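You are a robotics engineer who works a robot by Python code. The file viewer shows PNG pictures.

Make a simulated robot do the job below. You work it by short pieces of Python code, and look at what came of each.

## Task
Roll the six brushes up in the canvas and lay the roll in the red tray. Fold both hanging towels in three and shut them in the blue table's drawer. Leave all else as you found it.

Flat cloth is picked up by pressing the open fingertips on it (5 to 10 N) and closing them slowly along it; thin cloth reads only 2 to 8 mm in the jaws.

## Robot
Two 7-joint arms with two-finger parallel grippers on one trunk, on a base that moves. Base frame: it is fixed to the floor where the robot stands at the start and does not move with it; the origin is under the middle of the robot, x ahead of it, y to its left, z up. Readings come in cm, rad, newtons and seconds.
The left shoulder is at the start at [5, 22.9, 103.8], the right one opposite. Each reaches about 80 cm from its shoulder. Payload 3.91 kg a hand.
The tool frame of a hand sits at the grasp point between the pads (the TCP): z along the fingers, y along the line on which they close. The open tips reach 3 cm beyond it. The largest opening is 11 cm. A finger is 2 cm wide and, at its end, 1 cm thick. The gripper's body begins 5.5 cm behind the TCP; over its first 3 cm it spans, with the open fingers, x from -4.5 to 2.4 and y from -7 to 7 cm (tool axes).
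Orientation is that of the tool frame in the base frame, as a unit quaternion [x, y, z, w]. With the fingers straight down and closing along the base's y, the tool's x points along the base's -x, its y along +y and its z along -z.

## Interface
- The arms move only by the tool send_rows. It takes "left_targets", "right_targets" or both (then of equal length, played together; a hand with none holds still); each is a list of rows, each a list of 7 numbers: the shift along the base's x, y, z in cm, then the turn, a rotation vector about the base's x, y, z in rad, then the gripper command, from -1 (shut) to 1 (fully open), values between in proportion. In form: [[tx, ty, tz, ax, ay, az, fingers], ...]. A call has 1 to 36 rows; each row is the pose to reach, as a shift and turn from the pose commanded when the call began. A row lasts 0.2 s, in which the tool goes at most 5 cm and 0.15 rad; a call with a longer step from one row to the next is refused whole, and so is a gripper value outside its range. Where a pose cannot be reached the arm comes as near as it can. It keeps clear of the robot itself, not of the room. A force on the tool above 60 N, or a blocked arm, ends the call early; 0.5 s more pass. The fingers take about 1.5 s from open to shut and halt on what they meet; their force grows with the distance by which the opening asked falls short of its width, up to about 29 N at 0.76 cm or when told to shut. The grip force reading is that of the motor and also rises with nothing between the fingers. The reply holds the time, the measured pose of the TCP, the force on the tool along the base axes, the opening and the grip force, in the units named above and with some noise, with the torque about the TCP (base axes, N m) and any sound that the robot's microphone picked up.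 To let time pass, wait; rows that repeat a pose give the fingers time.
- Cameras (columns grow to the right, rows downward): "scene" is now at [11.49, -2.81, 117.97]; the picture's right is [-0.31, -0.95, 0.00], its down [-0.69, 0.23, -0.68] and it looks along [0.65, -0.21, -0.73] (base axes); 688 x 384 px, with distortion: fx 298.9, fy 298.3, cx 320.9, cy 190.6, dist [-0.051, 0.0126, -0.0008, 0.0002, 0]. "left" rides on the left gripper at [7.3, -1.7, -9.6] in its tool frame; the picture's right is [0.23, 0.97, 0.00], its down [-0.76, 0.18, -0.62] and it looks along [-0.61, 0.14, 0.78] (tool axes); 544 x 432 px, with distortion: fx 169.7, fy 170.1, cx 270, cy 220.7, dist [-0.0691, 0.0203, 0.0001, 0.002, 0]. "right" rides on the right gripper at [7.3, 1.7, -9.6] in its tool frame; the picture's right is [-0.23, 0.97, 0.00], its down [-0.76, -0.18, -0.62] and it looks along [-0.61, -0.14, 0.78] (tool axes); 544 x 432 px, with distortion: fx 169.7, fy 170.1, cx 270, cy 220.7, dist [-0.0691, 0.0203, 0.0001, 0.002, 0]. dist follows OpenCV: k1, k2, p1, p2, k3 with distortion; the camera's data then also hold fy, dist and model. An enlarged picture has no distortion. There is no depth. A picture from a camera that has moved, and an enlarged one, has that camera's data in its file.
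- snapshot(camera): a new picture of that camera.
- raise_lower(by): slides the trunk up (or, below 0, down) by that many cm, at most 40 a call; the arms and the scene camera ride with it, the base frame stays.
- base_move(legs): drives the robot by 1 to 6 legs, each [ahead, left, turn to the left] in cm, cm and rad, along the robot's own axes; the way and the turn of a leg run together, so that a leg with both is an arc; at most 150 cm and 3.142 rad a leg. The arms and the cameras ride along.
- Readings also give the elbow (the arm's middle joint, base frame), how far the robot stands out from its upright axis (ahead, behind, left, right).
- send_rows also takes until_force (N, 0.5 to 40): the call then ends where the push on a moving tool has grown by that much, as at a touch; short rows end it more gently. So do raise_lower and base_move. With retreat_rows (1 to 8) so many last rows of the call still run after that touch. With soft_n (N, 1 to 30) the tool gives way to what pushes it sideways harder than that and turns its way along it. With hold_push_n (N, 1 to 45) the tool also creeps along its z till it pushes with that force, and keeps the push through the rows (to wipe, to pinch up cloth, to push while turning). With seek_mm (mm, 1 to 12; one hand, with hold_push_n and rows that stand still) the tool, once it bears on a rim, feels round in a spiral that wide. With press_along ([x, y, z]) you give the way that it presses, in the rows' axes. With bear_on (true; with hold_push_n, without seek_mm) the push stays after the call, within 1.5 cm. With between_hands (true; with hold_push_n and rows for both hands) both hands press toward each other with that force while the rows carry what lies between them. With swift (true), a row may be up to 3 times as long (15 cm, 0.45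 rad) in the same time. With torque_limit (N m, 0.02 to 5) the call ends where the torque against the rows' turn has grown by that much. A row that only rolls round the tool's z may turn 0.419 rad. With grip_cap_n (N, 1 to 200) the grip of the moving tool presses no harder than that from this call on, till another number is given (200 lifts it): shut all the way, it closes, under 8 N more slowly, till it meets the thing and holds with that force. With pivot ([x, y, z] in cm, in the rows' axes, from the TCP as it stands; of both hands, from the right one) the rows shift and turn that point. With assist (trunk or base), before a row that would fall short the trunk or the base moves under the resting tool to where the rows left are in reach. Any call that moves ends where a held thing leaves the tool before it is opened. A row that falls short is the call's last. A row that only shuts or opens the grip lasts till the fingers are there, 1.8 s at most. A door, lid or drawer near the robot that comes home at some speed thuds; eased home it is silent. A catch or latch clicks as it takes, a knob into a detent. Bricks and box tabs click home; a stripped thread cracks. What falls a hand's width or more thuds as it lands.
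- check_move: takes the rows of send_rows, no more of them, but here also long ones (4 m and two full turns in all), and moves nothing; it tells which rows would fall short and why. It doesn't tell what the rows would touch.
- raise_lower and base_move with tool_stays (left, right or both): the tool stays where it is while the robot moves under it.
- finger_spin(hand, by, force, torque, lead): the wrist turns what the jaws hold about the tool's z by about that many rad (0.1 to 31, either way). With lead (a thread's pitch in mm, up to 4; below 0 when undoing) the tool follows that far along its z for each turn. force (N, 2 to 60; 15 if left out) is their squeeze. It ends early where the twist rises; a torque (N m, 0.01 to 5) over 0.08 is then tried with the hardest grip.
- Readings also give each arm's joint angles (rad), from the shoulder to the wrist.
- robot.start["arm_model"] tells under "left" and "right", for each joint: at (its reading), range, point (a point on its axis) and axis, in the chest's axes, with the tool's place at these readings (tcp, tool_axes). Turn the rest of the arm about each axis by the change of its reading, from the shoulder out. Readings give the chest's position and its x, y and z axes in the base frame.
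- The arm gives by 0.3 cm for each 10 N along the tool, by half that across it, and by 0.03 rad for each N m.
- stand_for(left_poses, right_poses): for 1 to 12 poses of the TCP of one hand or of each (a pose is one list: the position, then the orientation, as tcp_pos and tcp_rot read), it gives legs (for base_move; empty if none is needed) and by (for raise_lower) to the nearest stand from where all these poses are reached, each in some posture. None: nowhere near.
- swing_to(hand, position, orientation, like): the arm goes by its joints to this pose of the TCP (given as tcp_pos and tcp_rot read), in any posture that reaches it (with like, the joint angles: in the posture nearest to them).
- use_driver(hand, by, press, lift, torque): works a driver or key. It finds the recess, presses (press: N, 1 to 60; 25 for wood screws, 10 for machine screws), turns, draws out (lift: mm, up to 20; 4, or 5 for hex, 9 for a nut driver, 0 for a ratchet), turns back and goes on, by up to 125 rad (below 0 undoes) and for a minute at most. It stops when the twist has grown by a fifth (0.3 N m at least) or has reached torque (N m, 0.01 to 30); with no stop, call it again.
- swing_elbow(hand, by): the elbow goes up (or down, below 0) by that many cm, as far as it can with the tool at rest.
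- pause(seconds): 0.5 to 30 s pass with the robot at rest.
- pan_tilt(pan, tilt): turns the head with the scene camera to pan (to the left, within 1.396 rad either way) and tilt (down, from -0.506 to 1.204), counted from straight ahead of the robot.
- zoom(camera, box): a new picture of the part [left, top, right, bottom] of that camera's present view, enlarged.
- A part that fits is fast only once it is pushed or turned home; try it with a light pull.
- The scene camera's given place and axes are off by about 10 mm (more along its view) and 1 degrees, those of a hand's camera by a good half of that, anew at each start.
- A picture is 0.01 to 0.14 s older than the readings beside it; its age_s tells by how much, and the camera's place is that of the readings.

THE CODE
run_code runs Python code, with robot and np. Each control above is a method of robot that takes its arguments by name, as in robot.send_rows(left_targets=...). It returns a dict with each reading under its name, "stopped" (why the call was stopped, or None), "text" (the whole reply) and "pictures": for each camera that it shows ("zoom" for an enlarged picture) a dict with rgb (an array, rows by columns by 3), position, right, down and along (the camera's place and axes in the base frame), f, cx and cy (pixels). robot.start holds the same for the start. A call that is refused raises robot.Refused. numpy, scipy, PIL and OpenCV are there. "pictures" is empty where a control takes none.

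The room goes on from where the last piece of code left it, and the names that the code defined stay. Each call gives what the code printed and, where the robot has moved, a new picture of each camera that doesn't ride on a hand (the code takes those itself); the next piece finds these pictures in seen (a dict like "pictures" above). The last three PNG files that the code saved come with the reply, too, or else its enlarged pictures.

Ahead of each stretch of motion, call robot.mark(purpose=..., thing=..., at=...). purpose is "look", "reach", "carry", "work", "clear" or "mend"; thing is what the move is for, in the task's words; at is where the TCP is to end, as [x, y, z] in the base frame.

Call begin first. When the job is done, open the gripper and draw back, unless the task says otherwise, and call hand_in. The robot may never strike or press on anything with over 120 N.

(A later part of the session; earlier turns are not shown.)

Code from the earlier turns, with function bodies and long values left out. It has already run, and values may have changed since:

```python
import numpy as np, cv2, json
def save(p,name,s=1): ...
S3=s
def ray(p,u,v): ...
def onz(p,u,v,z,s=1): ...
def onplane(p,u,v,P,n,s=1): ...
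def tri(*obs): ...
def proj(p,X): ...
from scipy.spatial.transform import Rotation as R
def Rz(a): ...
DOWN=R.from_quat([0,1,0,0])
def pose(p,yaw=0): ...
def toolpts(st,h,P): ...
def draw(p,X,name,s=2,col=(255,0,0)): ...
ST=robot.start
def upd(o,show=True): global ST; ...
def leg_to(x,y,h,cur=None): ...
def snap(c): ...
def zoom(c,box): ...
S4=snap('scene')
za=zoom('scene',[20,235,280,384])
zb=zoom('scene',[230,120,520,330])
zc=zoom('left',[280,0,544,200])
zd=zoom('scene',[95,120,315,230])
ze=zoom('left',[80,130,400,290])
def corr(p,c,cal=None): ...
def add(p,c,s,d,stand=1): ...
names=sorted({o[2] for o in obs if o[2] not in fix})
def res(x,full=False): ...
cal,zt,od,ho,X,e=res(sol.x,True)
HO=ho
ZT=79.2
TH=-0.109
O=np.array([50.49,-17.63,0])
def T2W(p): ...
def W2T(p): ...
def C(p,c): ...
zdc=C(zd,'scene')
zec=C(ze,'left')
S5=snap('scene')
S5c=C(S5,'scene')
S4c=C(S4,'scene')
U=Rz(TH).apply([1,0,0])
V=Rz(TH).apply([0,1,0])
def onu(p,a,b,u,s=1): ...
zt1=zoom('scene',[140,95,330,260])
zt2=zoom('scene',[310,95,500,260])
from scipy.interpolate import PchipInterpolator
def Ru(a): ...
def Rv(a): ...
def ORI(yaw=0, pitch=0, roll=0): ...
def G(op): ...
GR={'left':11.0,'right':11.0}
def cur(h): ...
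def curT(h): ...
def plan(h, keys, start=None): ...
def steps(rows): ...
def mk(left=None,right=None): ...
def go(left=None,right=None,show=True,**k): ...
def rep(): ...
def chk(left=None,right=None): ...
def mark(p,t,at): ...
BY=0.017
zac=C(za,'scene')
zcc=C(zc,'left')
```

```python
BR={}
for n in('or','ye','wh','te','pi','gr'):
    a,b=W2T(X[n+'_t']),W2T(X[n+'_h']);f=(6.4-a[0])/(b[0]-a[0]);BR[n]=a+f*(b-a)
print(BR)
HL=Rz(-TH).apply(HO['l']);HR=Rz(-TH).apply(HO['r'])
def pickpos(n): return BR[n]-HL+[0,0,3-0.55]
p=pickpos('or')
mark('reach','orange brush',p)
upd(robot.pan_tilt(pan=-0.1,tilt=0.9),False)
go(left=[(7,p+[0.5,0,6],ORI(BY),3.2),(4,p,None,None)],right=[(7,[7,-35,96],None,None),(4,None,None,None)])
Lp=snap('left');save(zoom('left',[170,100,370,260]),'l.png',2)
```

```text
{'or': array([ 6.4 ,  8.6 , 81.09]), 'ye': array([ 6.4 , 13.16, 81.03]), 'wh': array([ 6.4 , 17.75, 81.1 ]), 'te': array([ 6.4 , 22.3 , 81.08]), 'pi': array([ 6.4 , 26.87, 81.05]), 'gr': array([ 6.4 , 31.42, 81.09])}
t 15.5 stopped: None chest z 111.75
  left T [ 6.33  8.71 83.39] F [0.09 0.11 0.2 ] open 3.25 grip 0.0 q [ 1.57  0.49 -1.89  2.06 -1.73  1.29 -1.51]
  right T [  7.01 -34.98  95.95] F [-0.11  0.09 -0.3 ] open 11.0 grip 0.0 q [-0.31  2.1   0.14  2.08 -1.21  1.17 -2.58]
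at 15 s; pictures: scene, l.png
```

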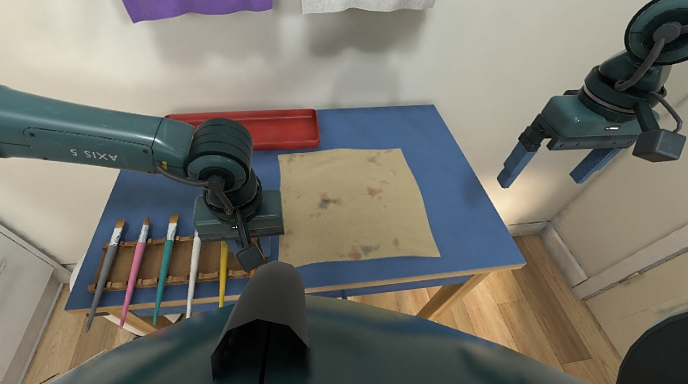

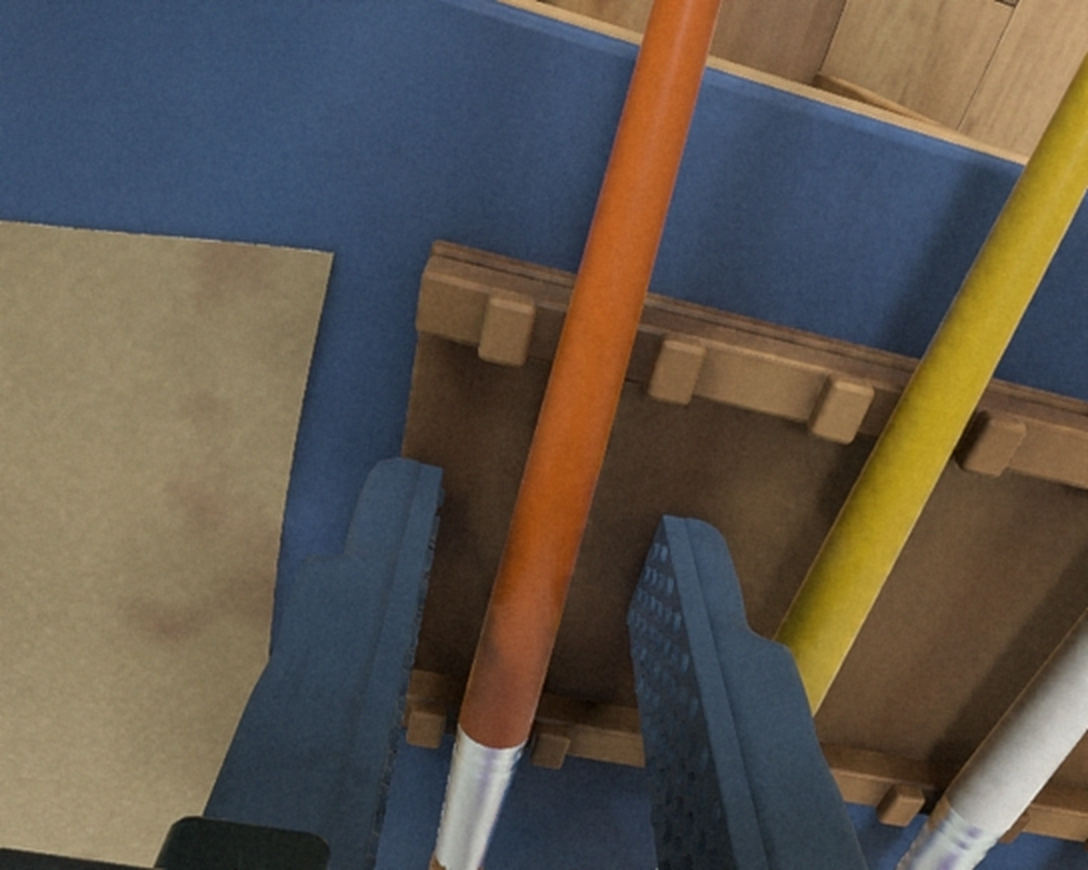

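```python
VC=-9.1
def shut(h,op=0,**k):
    o=robot.send_rows(**{h+'_targets':[[0,0,0,0,0,0,G(op) if op>0 else -1.0]]},**k);GR[h]=op;upd(o,False);return o
shut('left',grip_cap_n=12);print(ST['left_opening'],ST['left_grasp_force'])
q=np.array([16.2,VC+0.8,82.25])
mark('carry','orange brush',q)
go(left=[(3,p+[0,0,4.5],None,None),(12,q+[-0.5,0.5,4],ORI(np.pi/2),None),(3,q+[0,0,1.0],None,None)])
go(left=[(8,q+[0,0,-0.6],None,None)],until_force=2.5)
save(zoom('left',[130,60,410,290]),'l.png',2);save(zoom('scene',[230,130,470,290]),'s.png',2)
```

```text
0.97 13.9
t 21.2 stopped: None chest z 111.67
  left T [16.14 -8.22 83.24] F [-0.01  0.1   0.  ] open 0.97 grip 13.8 q [ 1.5  -0.09 -1.8   1.23 -1.56  1.34 -0.23]
  right T [  7.02 -34.98  95.95] F [-0.1  -0.01 -0.4 ] open 11.0 grip 0.0 q [-0.31  2.1   0.14  2.08 -1.2   1.17 -2.58]
t 22.7 stopped: stopped in row 5 (left hand): the force on the tool changed by as much as was asked; the commanded pose now lies on the row's line, as far along as the tool got chest z 111.67
  left T [16.27 -8.3  82.86] F [0.09 0.11 0.4 ] open 0.97 grip 14.1 q [ 1.49 -0.09 -1.8   1.21 -1.57  1.33 -0.24]
  right T [  7.01 -34.99  95.94] F [ 0.22 -0.18 -0.2 ] open 11.0 grip 0.0 q [-0.31  2.1   0.14  2.08 -1.2   1.17 -2.58]
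at 23 s; pictures: scene, l.png, s.png
```

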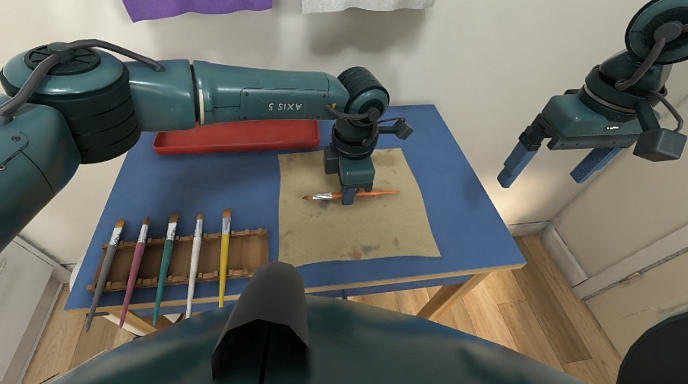

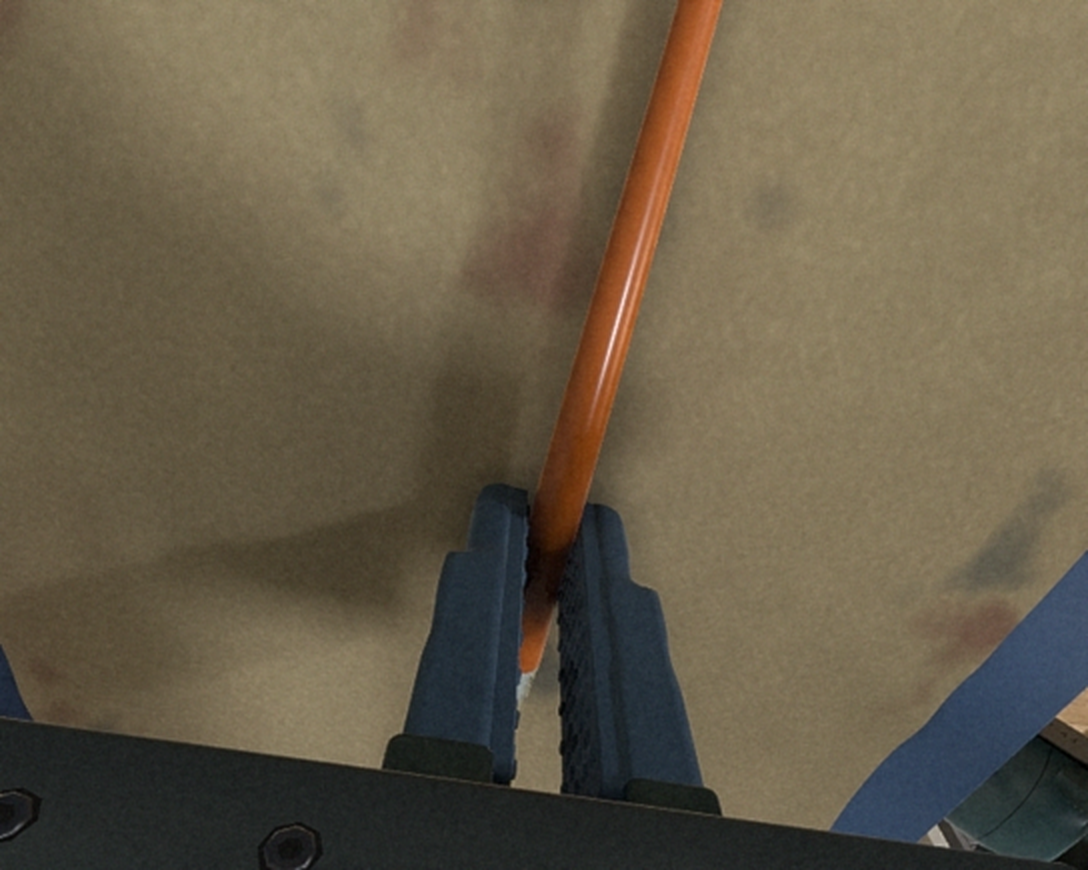

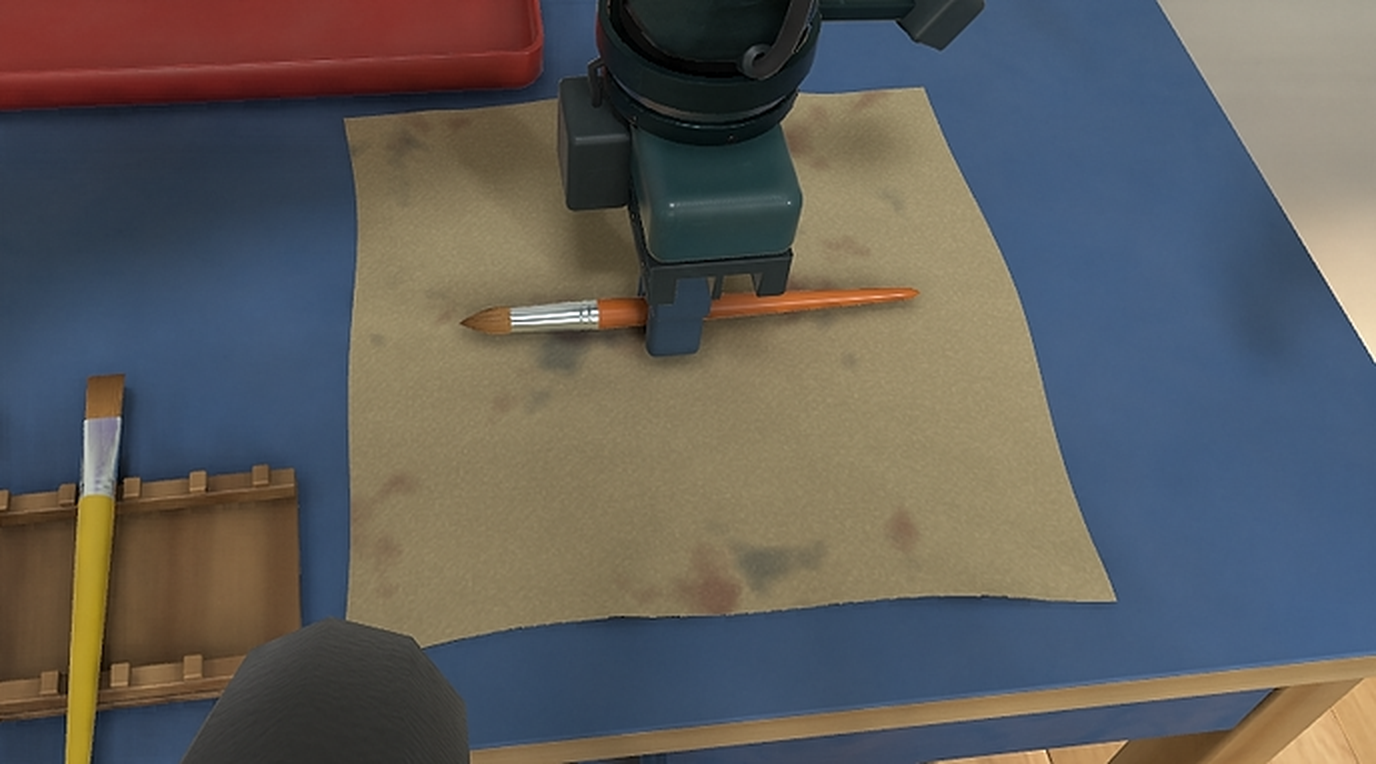

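```python
def release_and_reach(n,yaw,name):
    c=curT('left');p=pickpos(n)
    mark('clear',prev_name,c+[0,0,4])
    shut('left',1.6)
    mark('reach',name,p)
    far=int(max(12,np.ceil(abs(p[1]-c[1])/3.0)))
    go(left=[(3,c+[0,0,4],None,1.6),(far,p+[0,-0.3,5],ORI(yaw),3.2),(4,p,None,None)])
    return p
prev_name='orange brush'
p=release_and_reach('ye',np.pi+BY,'yellow brush')
save(zoom('left',[170,100,370,260]),'l.png',2);zz=zoom('scene',[230,130,470,290]);save(zz,'s.png',2)
```

```text
t 27.3 stopped: None chest z 111.63
  left T [ 6.29 13.29 83.31] F [-0.01  0.1  -0.2 ] open 3.25 grip 0.0 q [ 1.57  0.65 -1.9   2.13 -1.76  1.29  1.55]
  right T [  7.02 -34.98  95.95] F [-0.1  -0.01 -0.2 ] open 11.0 grip 0.1 q [-0.31  2.1   0.14  2.08 -1.2   1.17 -2.58]
at 27 s; pictures: scene, l.png, s.png
```

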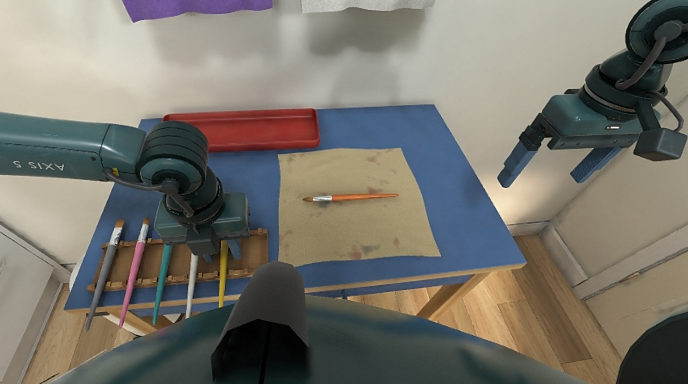

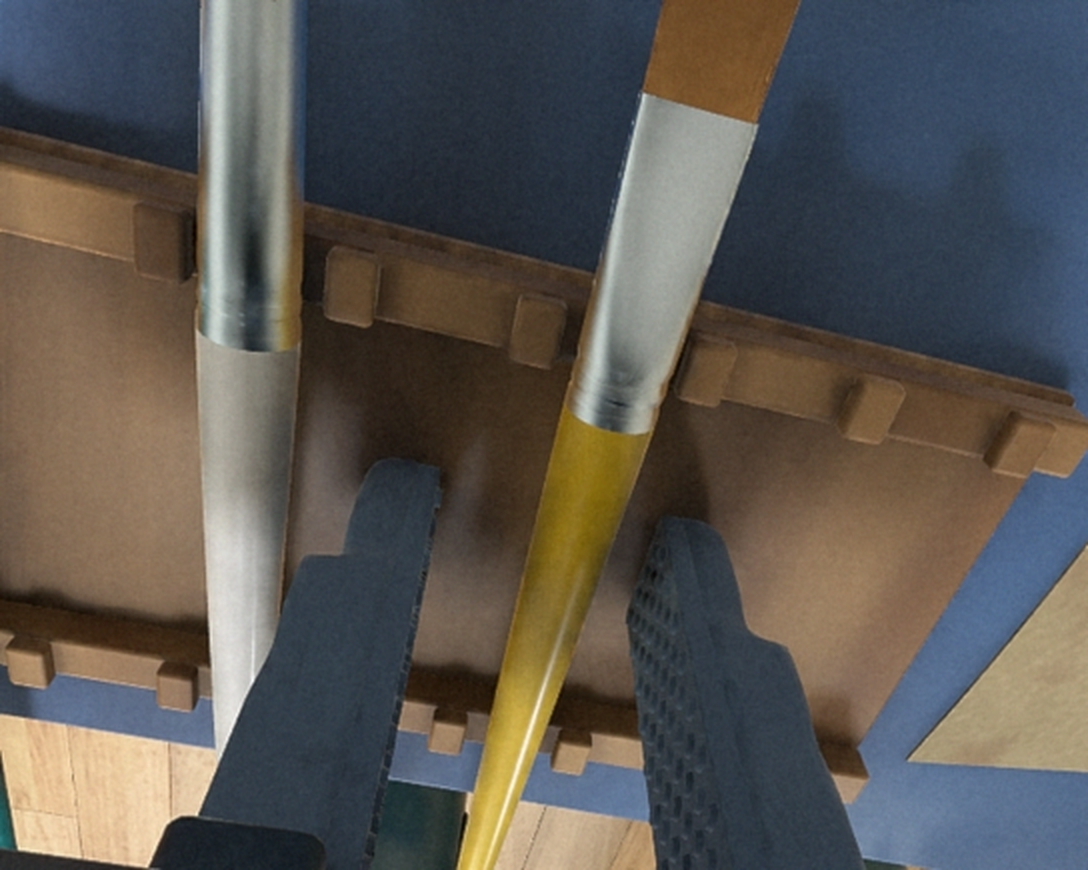

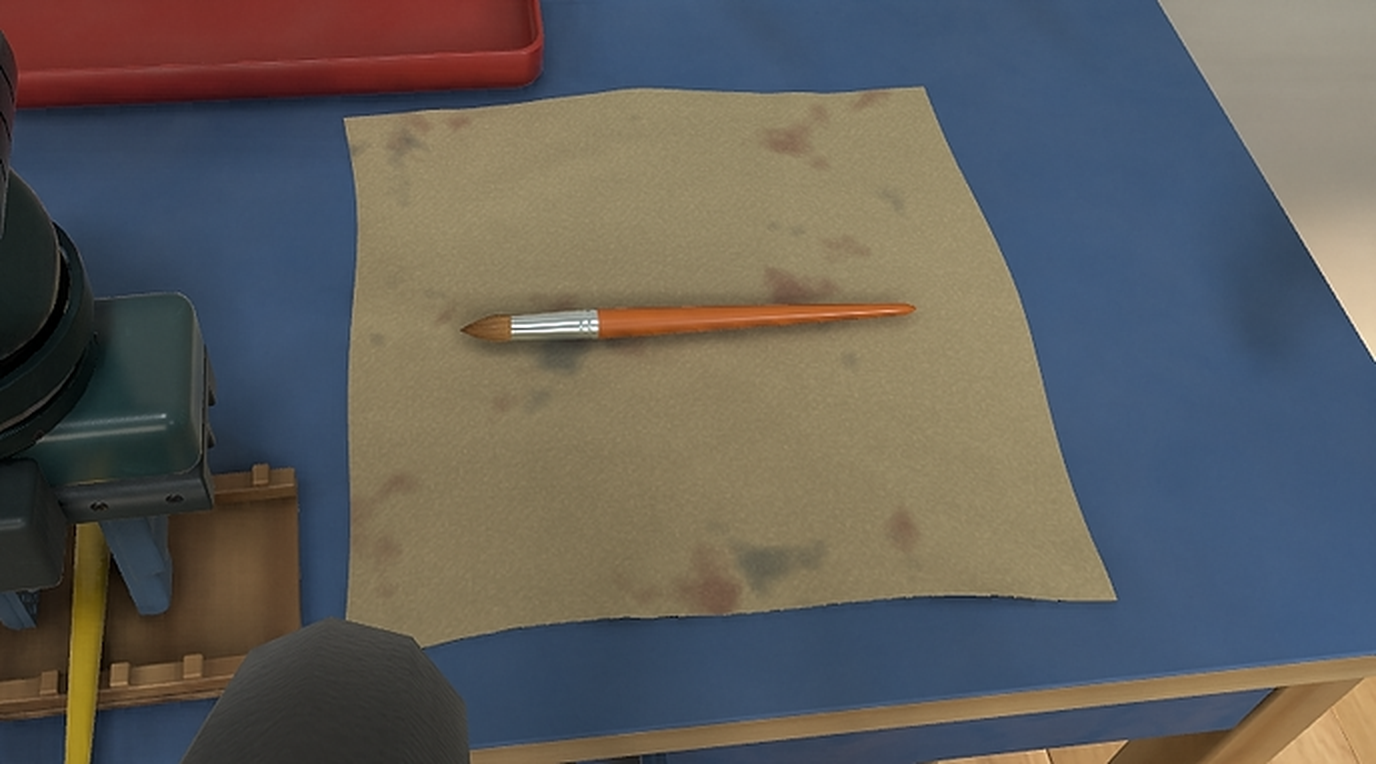

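```python
def sT(p,a,b,z,s=2,c='scene'): return W2T(onz(C(p,c),a,b,z,s))
print('orange',sT(zz,460,330,80),sT(zz,916,309,79.9))
def carry_brush(name,u,head,push=0.0,zrel=82.95):
    shut('left');print('grip',ST['left_opening'],ST['left_grasp_force'])
    p=curT('left');q=np.array([u,VC+0.8*head,zrel])
    mark('carry',name,q+[push,0,0])
    far=int(max(12,np.ceil(abs(p[1]-q[1])/3.0)))
    keys=[(3,p+[0,0,4],None,None),(far,q+[-0.2,0.4,3.5],ORI(np.pi/2),None),(4,q,None,None)]
    if push: keys+=[(3,q+[push,0,0],None,None)]
    go(left=keys)
carry_brush('yellow brush',14.05,-1)
save(zoom('left',[130,60,410,290]),'l.png',2)
prev_name='yellow brush'
def pickpos(n): return BR[n]-HL+[0,0,3-0.35]
p=release_and_reach('wh',BY,'white brush')
zz=zoom('scene',[230,130,470,290]);save(zz,'s.png',2)
```

```text
orange [16.65 -0.14 80.  ] [ 16.02 -18.75  79.9 ]
grip 0.99 12.4
t 32.9 stopped: None chest z 111.81
  left T [14.06 -9.96 82.92] F [-0.11  0.09  0.  ] open 0.99 grip 12.2 q [ 1.49 -0.13 -1.8   1.24 -1.58  1.34 -0.17]
  right T [  7.02 -34.98  95.95] F [-0.03  0.3  -0.3 ] open 11.0 grip 0.1 q [-0.31  2.1   0.14  2.08 -1.21  1.17 -2.58]
t 37.7 stopped: None chest z 111.91
  left T [ 6.34 17.97 83.57] F [ 0.   0.  -0.1] open 3.03 grip 0.1 q [ 1.56  0.82 -1.9   2.18 -1.77  1.3  -1.72]
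  right T [  7.02 -34.98  95.95] F [-0.22  0.18 -0.5 ] open 11.0 grip 0.0 q [-0.32  2.1   0.14  2.08 -1.21  1.16 -2.58]
at 38 s; pictures: scene, l.png, s.png
```

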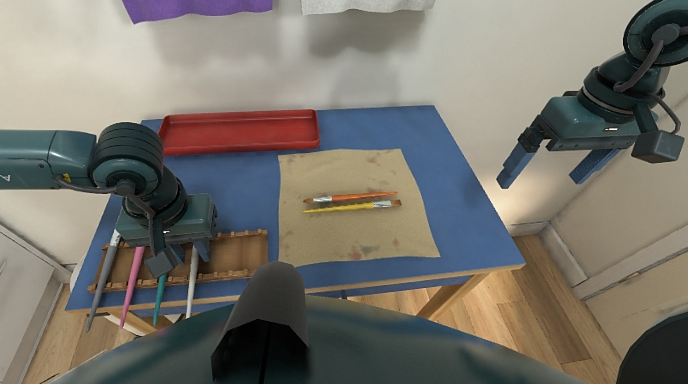

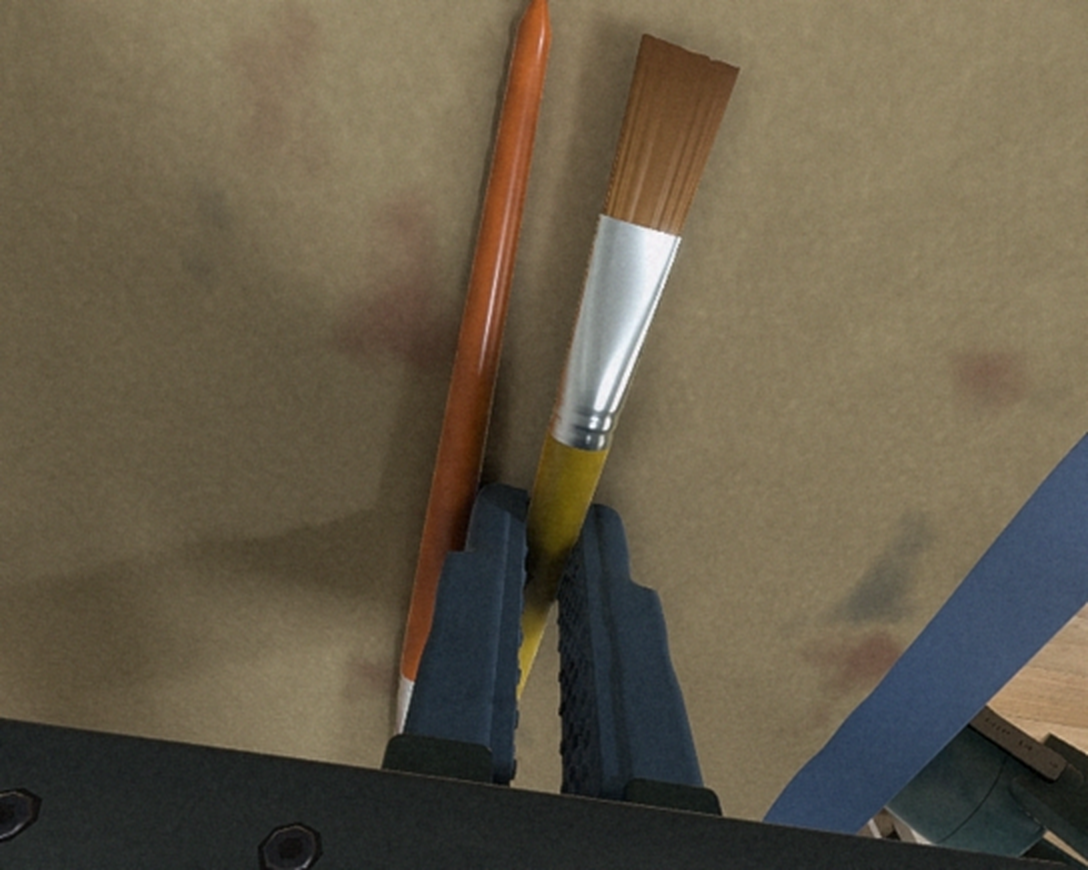

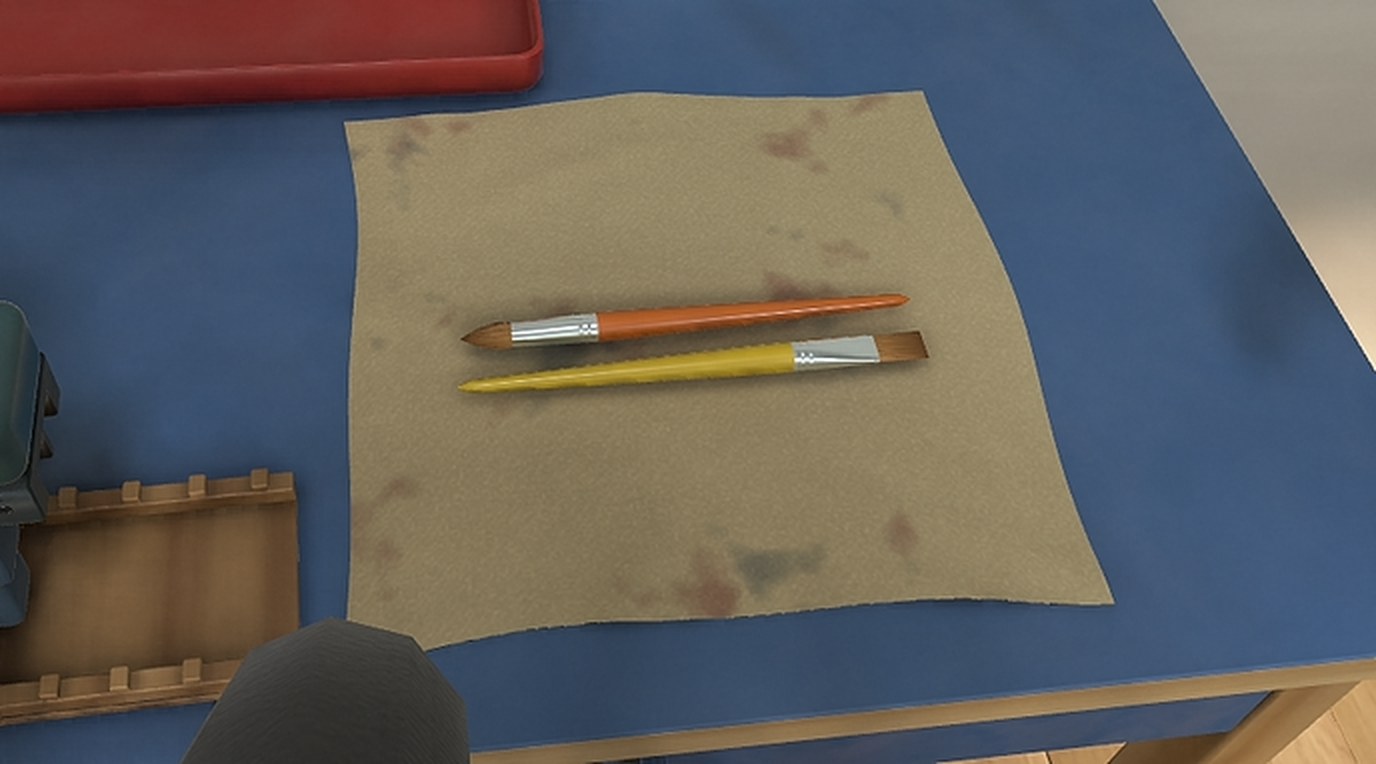

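```python
print('orange',sT(zz,460,339,80),sT(zz,910,299,79.9),'yellow',sT(zz,458,388,79.9),sT(zz,924,345,80))
save(zoom('scene',[295,165,415,235]),'a.png',2)
carry_brush('white brush',11.9,1,push=1.0)
save(zoom('left',[130,60,410,290]),'l.png',2)
prev_name='white brush'
p=release_and_reach('te',np.pi+BY,'teal brush')
zz=zoom('scene',[280,160,430,250]);save(zz,'s.png',2)
```

```text
orange [16.4  -0.12 80.  ] [ 16.75 -18.77  79.9 ] yellow [14.11  0.14 79.9 ] [ 14.31 -18.63  80.  ]
grip 1.0 12.4
t 44.0 stopped: None chest z 111.74
  left T [12.84 -8.37 82.98] F [-0.24  0.38 -0.3 ] open 1.0 grip 12.1 q [ 1.48 -0.07 -1.78  1.35 -1.62  1.35 -0.12]
  right T [  7.02 -34.98  95.95] F [-0.13  0.29 -0.3 ] open 11.0 grip 0.1 q [-0.31  2.1   0.14  2.08 -1.21  1.17 -2.58]
t 49.0 stopped: None chest z 111.76
  left T [ 6.39 22.39 83.57] F [-0.09 -0.11  0.1 ] open 3.29 grip 0.1 q [ 1.54  0.99 -1.88  2.21 -1.79  1.31  1.3 ]
  right T [  7.02 -34.98  95.95] F [ 0.08  0.21 -0.1 ] open 11.0 grip 0.1 q [-0.31  2.1   0.14  2.08 -1.21  1.17 -2.58]
at 49 s; pictures: scene, a.png, l.png, s.png
```

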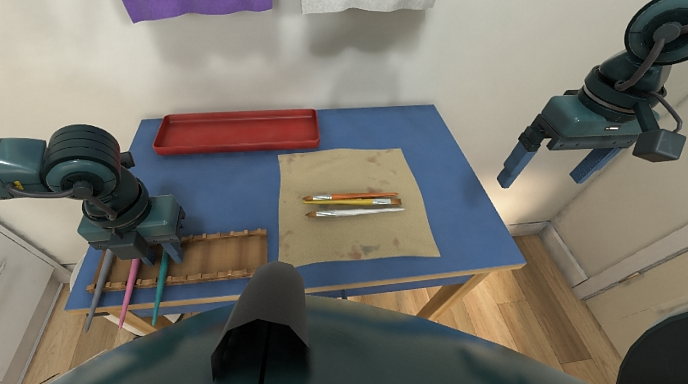

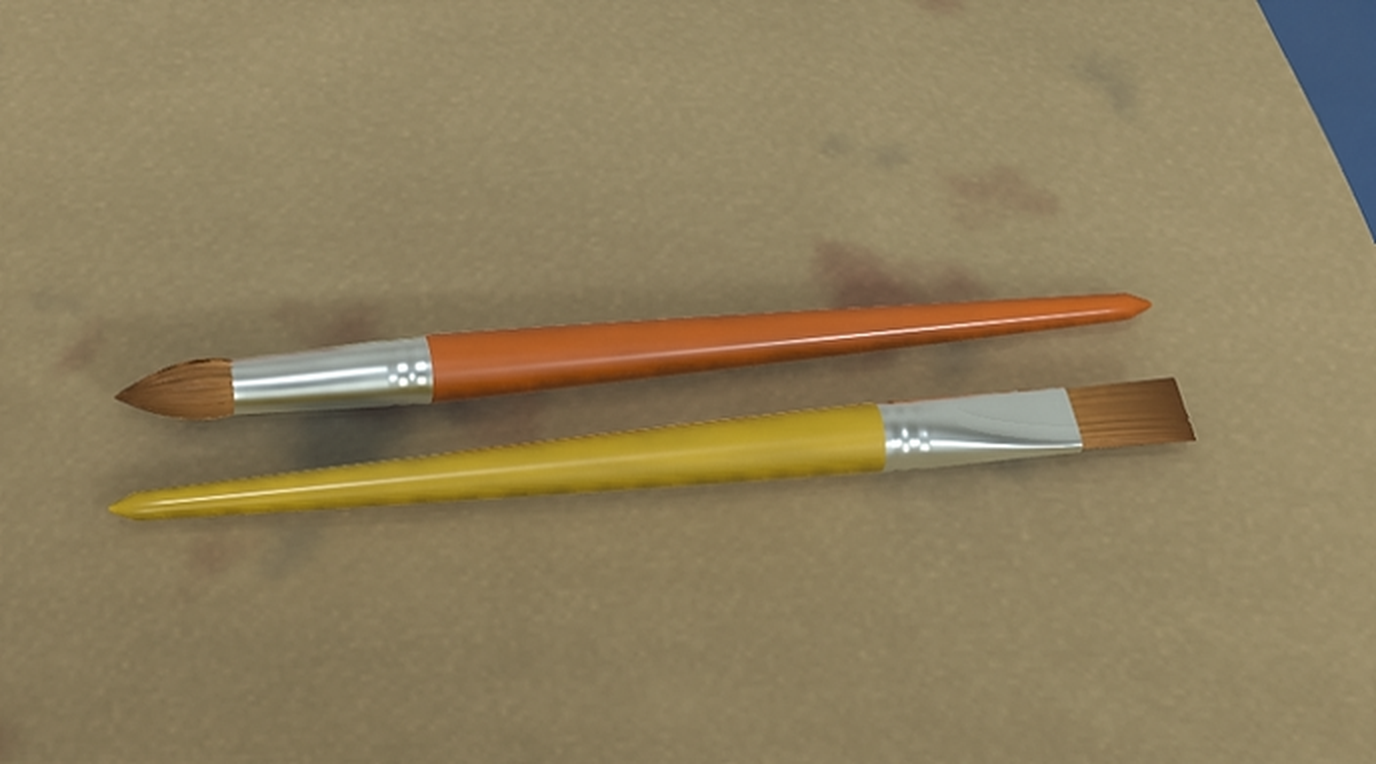

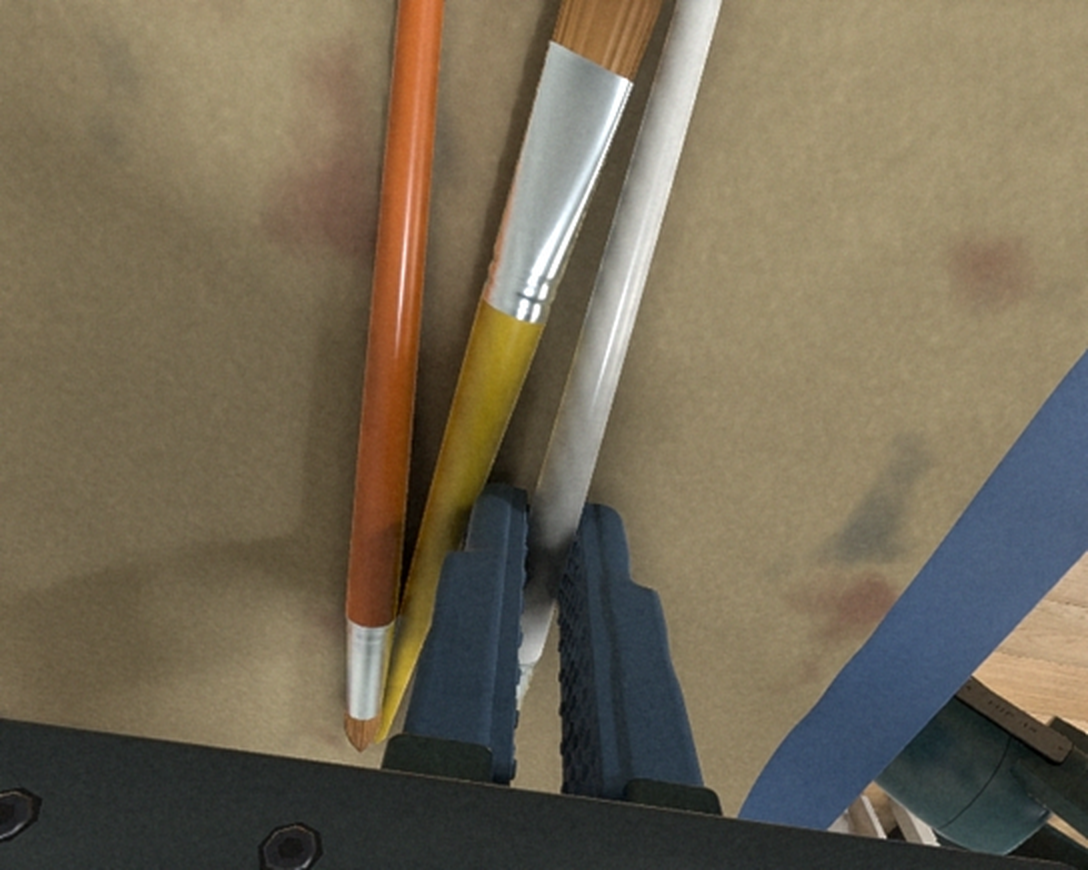

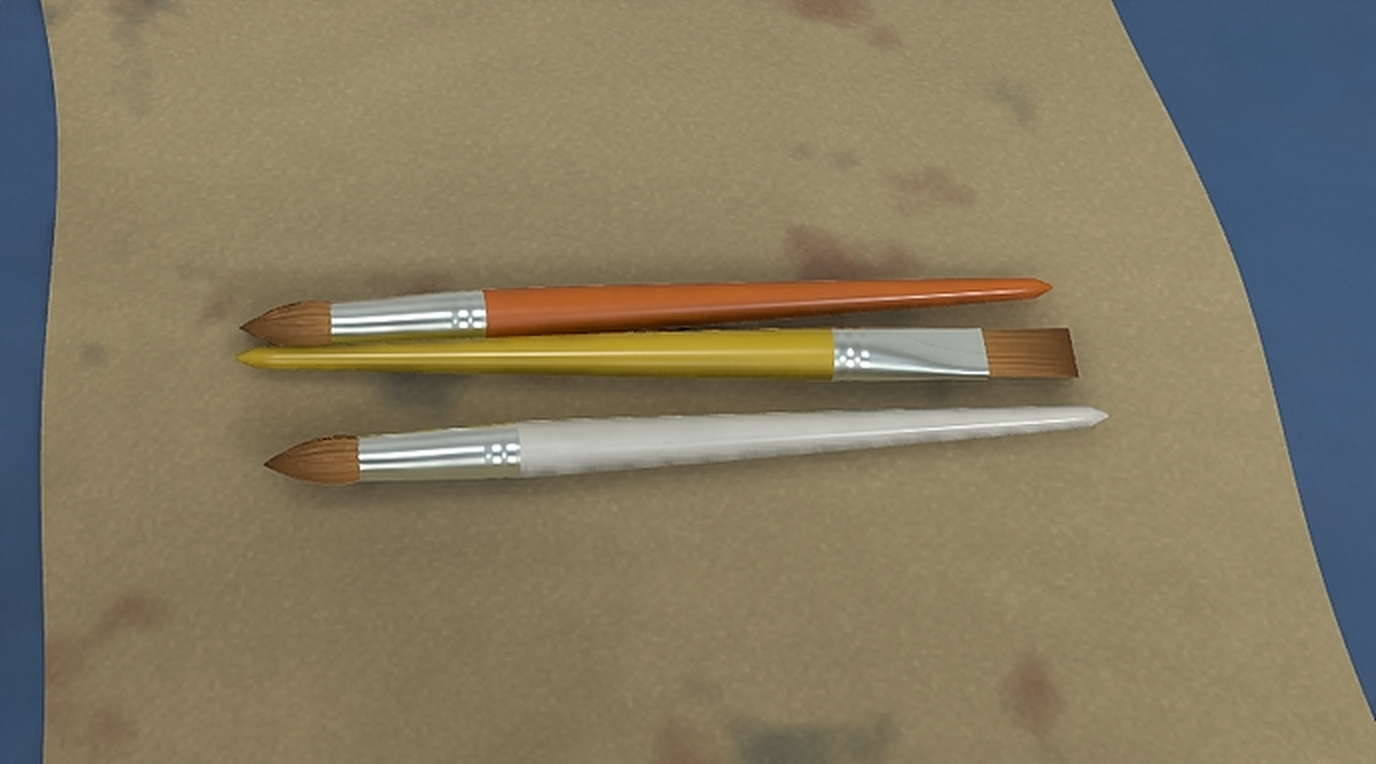

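```python
print('orange',sT(zz,240,328,80),sT(zz,1053,288,79.9),'yellow',sT(zz,236,358,79.9),sT(zz,1075,352,80),'white',sT(zz,263,464,80),sT(zz,1110,415,79.9))
carry_brush('teal brush',15.65,-1,zrel=84.0)
save(zoom('left',[130,60,410,290]),'l.png',2)
prev_name='teal brush'
def pickpos(n): return BR[n]-HL+[0,0,3-0.15]
p=release_and_reach('pi',BY,'pink brush')
zz=zoom('scene',[280,160,430,250]);save(zz,'s.png',2);save(zoom('left',[170,100,370,260]),'l2.png',2)
```

```text
orange [16.9  -0.14 80.  ] [ 16.33 -18.76  79.9 ] yellow [16.15  0.01 79.9 ] [ 14.43 -18.7   80.  ] white [13.19 -0.35 80.  ] [ 12.73 -19.03  79.9 ]
grip 1.0 13.2
t 55.0 stopped: None chest z 111.71
  left T [15.65 -9.91 84.09] F [-0.21  0.08 -0.2 ] open 1.0 grip 13.3 q [ 1.49 -0.14 -1.76  1.18 -1.58  1.38 -0.23]
  right T [  7.02 -34.98  95.95] F [ 0.09  0.11 -0.1 ] open 11.0 grip 0.1 q [-0.31  2.1   0.14  2.08 -1.21  1.17 -2.58]
t 60.2 stopped: None chest z 111.86
  left T [ 6.29 27.04 83.75] F [-0.03  0.3  -0.1 ] open 3.1 grip 0.1 q [ 1.55  1.14 -1.89  2.22 -1.78  1.31 -2.  ]
  right T [  7.02 -34.98  95.95] F [ 0.19  0.12 -0.1 ] open 11.0 grip 0.1 q [-0.31  2.1   0.14  2.08 -1.21  1.16 -2.58]
at 60 s; pictures: scene, l.png, s.png, l2.png
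```

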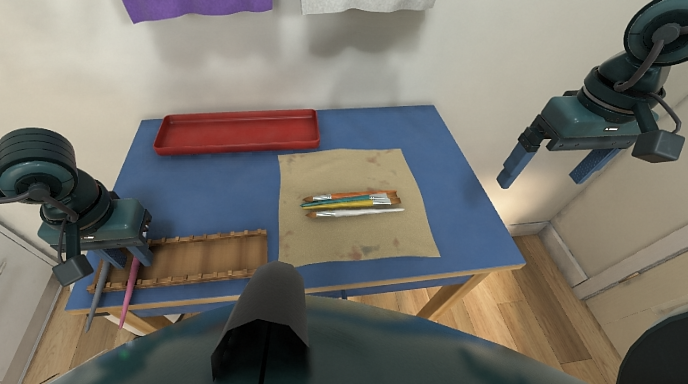

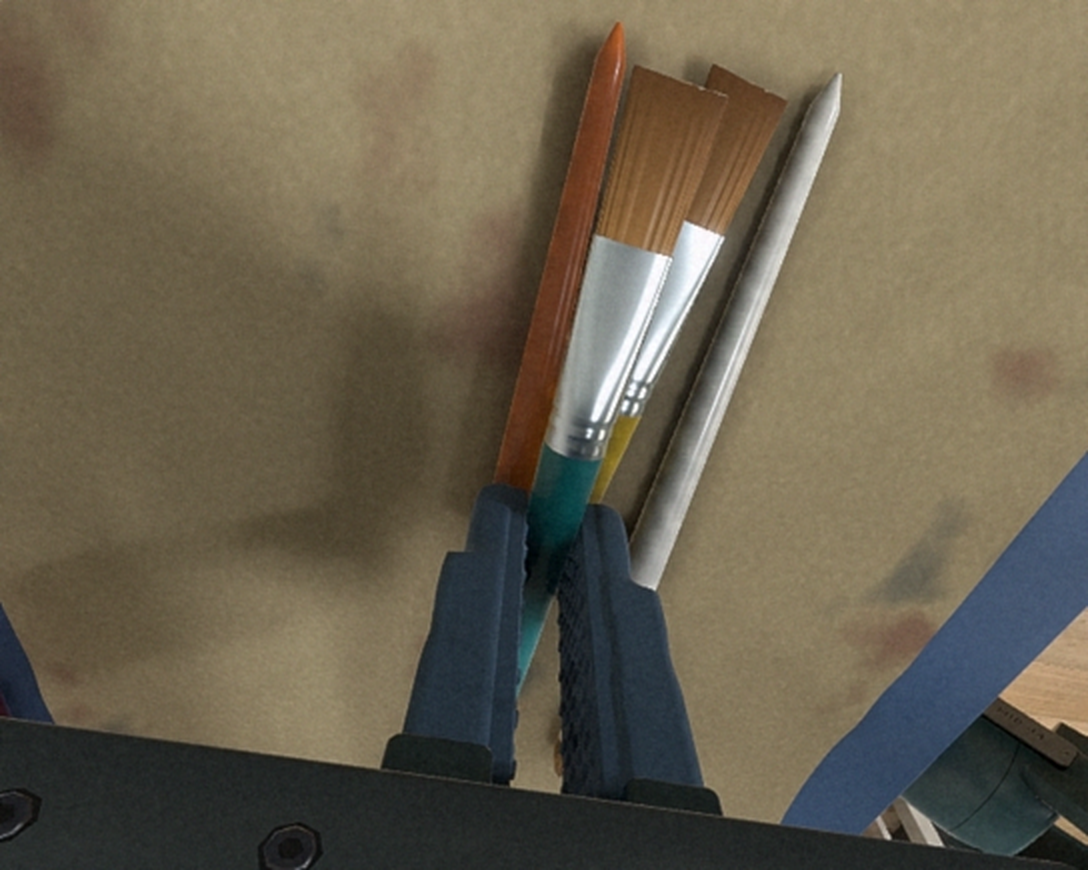

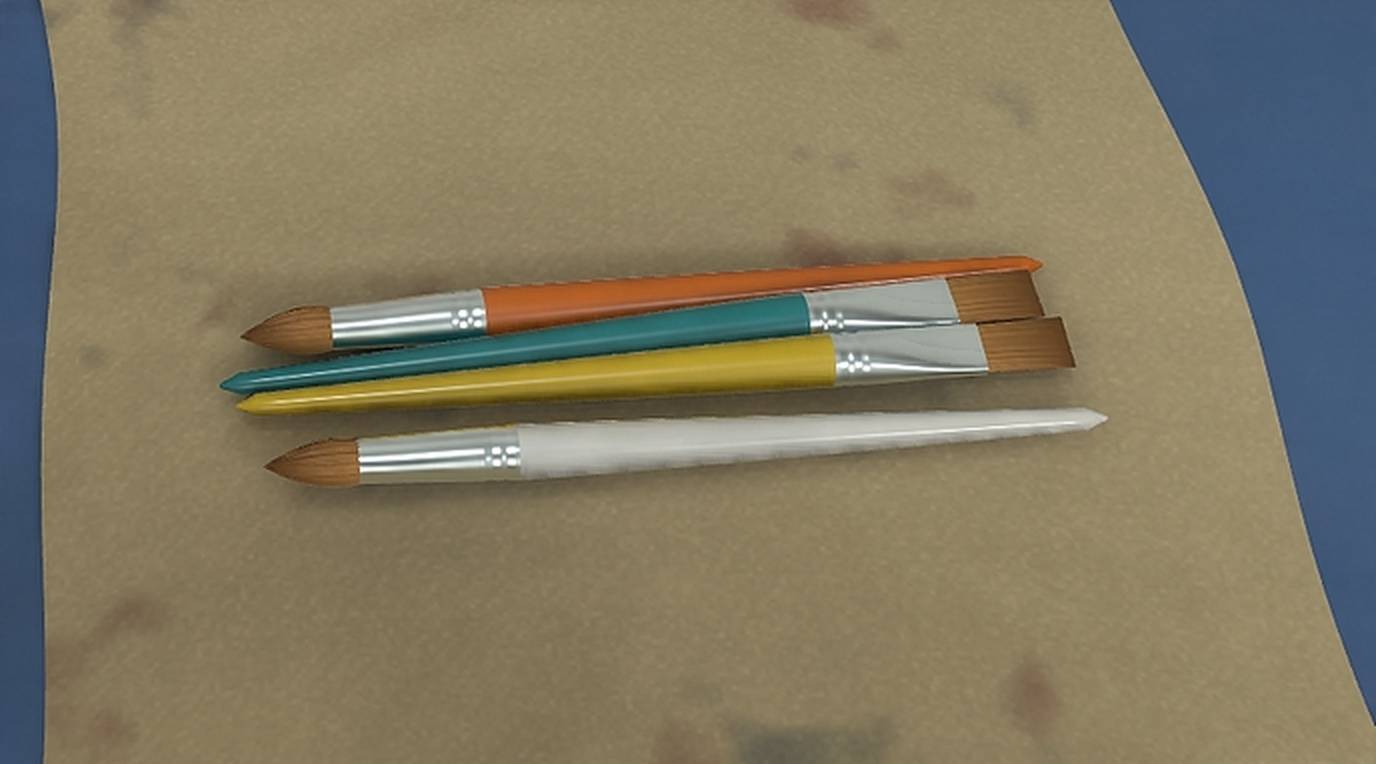

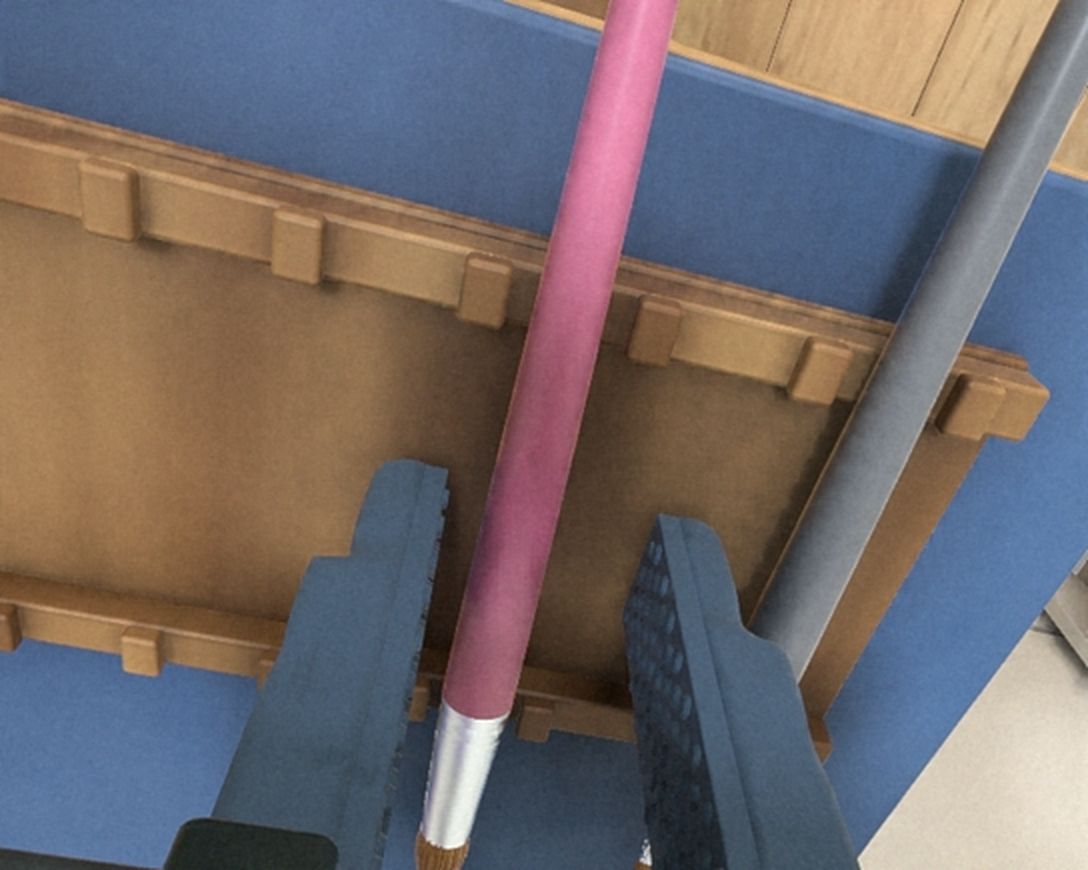

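```python
carry_brush('pink brush',15.15,1,zrel=83.95)
save(zoom('left',[130,60,410,290]),'l.png',2)
prev_name='pink brush'
p=release_and_reach('gr',np.pi+BY,'grey brush')
zz=zoom('scene',[280,160,430,250]);save(zz,'s.png',2);save(zoom('left',[170,100,370,260]),'l2.png',2)
```

```text
grip 0.99 11.1
t 66.1 stopped: None chest z 112.0
  left T [15.07 -8.32 83.85] F [-0.21  0.08 -0.2 ] open 0.97 grip 10.5 q [ 1.47 -0.08 -1.74  1.27 -1.62  1.39 -0.2 ]
  right T [  7.02 -34.98  95.95] F [ 0.12 -0.19 -0.1 ] open 11.0 grip 0.0 q [-0.32  2.1   0.14  2.08 -1.21  1.16 -2.58]
t 71.6 stopped: None chest z 111.68
  left T [ 6.31 31.6  83.79] F [-0.21  0.08 -0.2 ] open 3.08 grip 0.0 q [ 1.55  1.29 -1.88  2.2  -1.77  1.3   0.97]
  right T [  7.01 -34.98  95.94] F [0.07 0.31 0.2 ] open 11.0 grip 0.0 q [-0.31  2.1   0.14  2.08 -1.21  1.17 -2.58]
at 72 s; pictures: scene, l.png, s.png, l2.png
```

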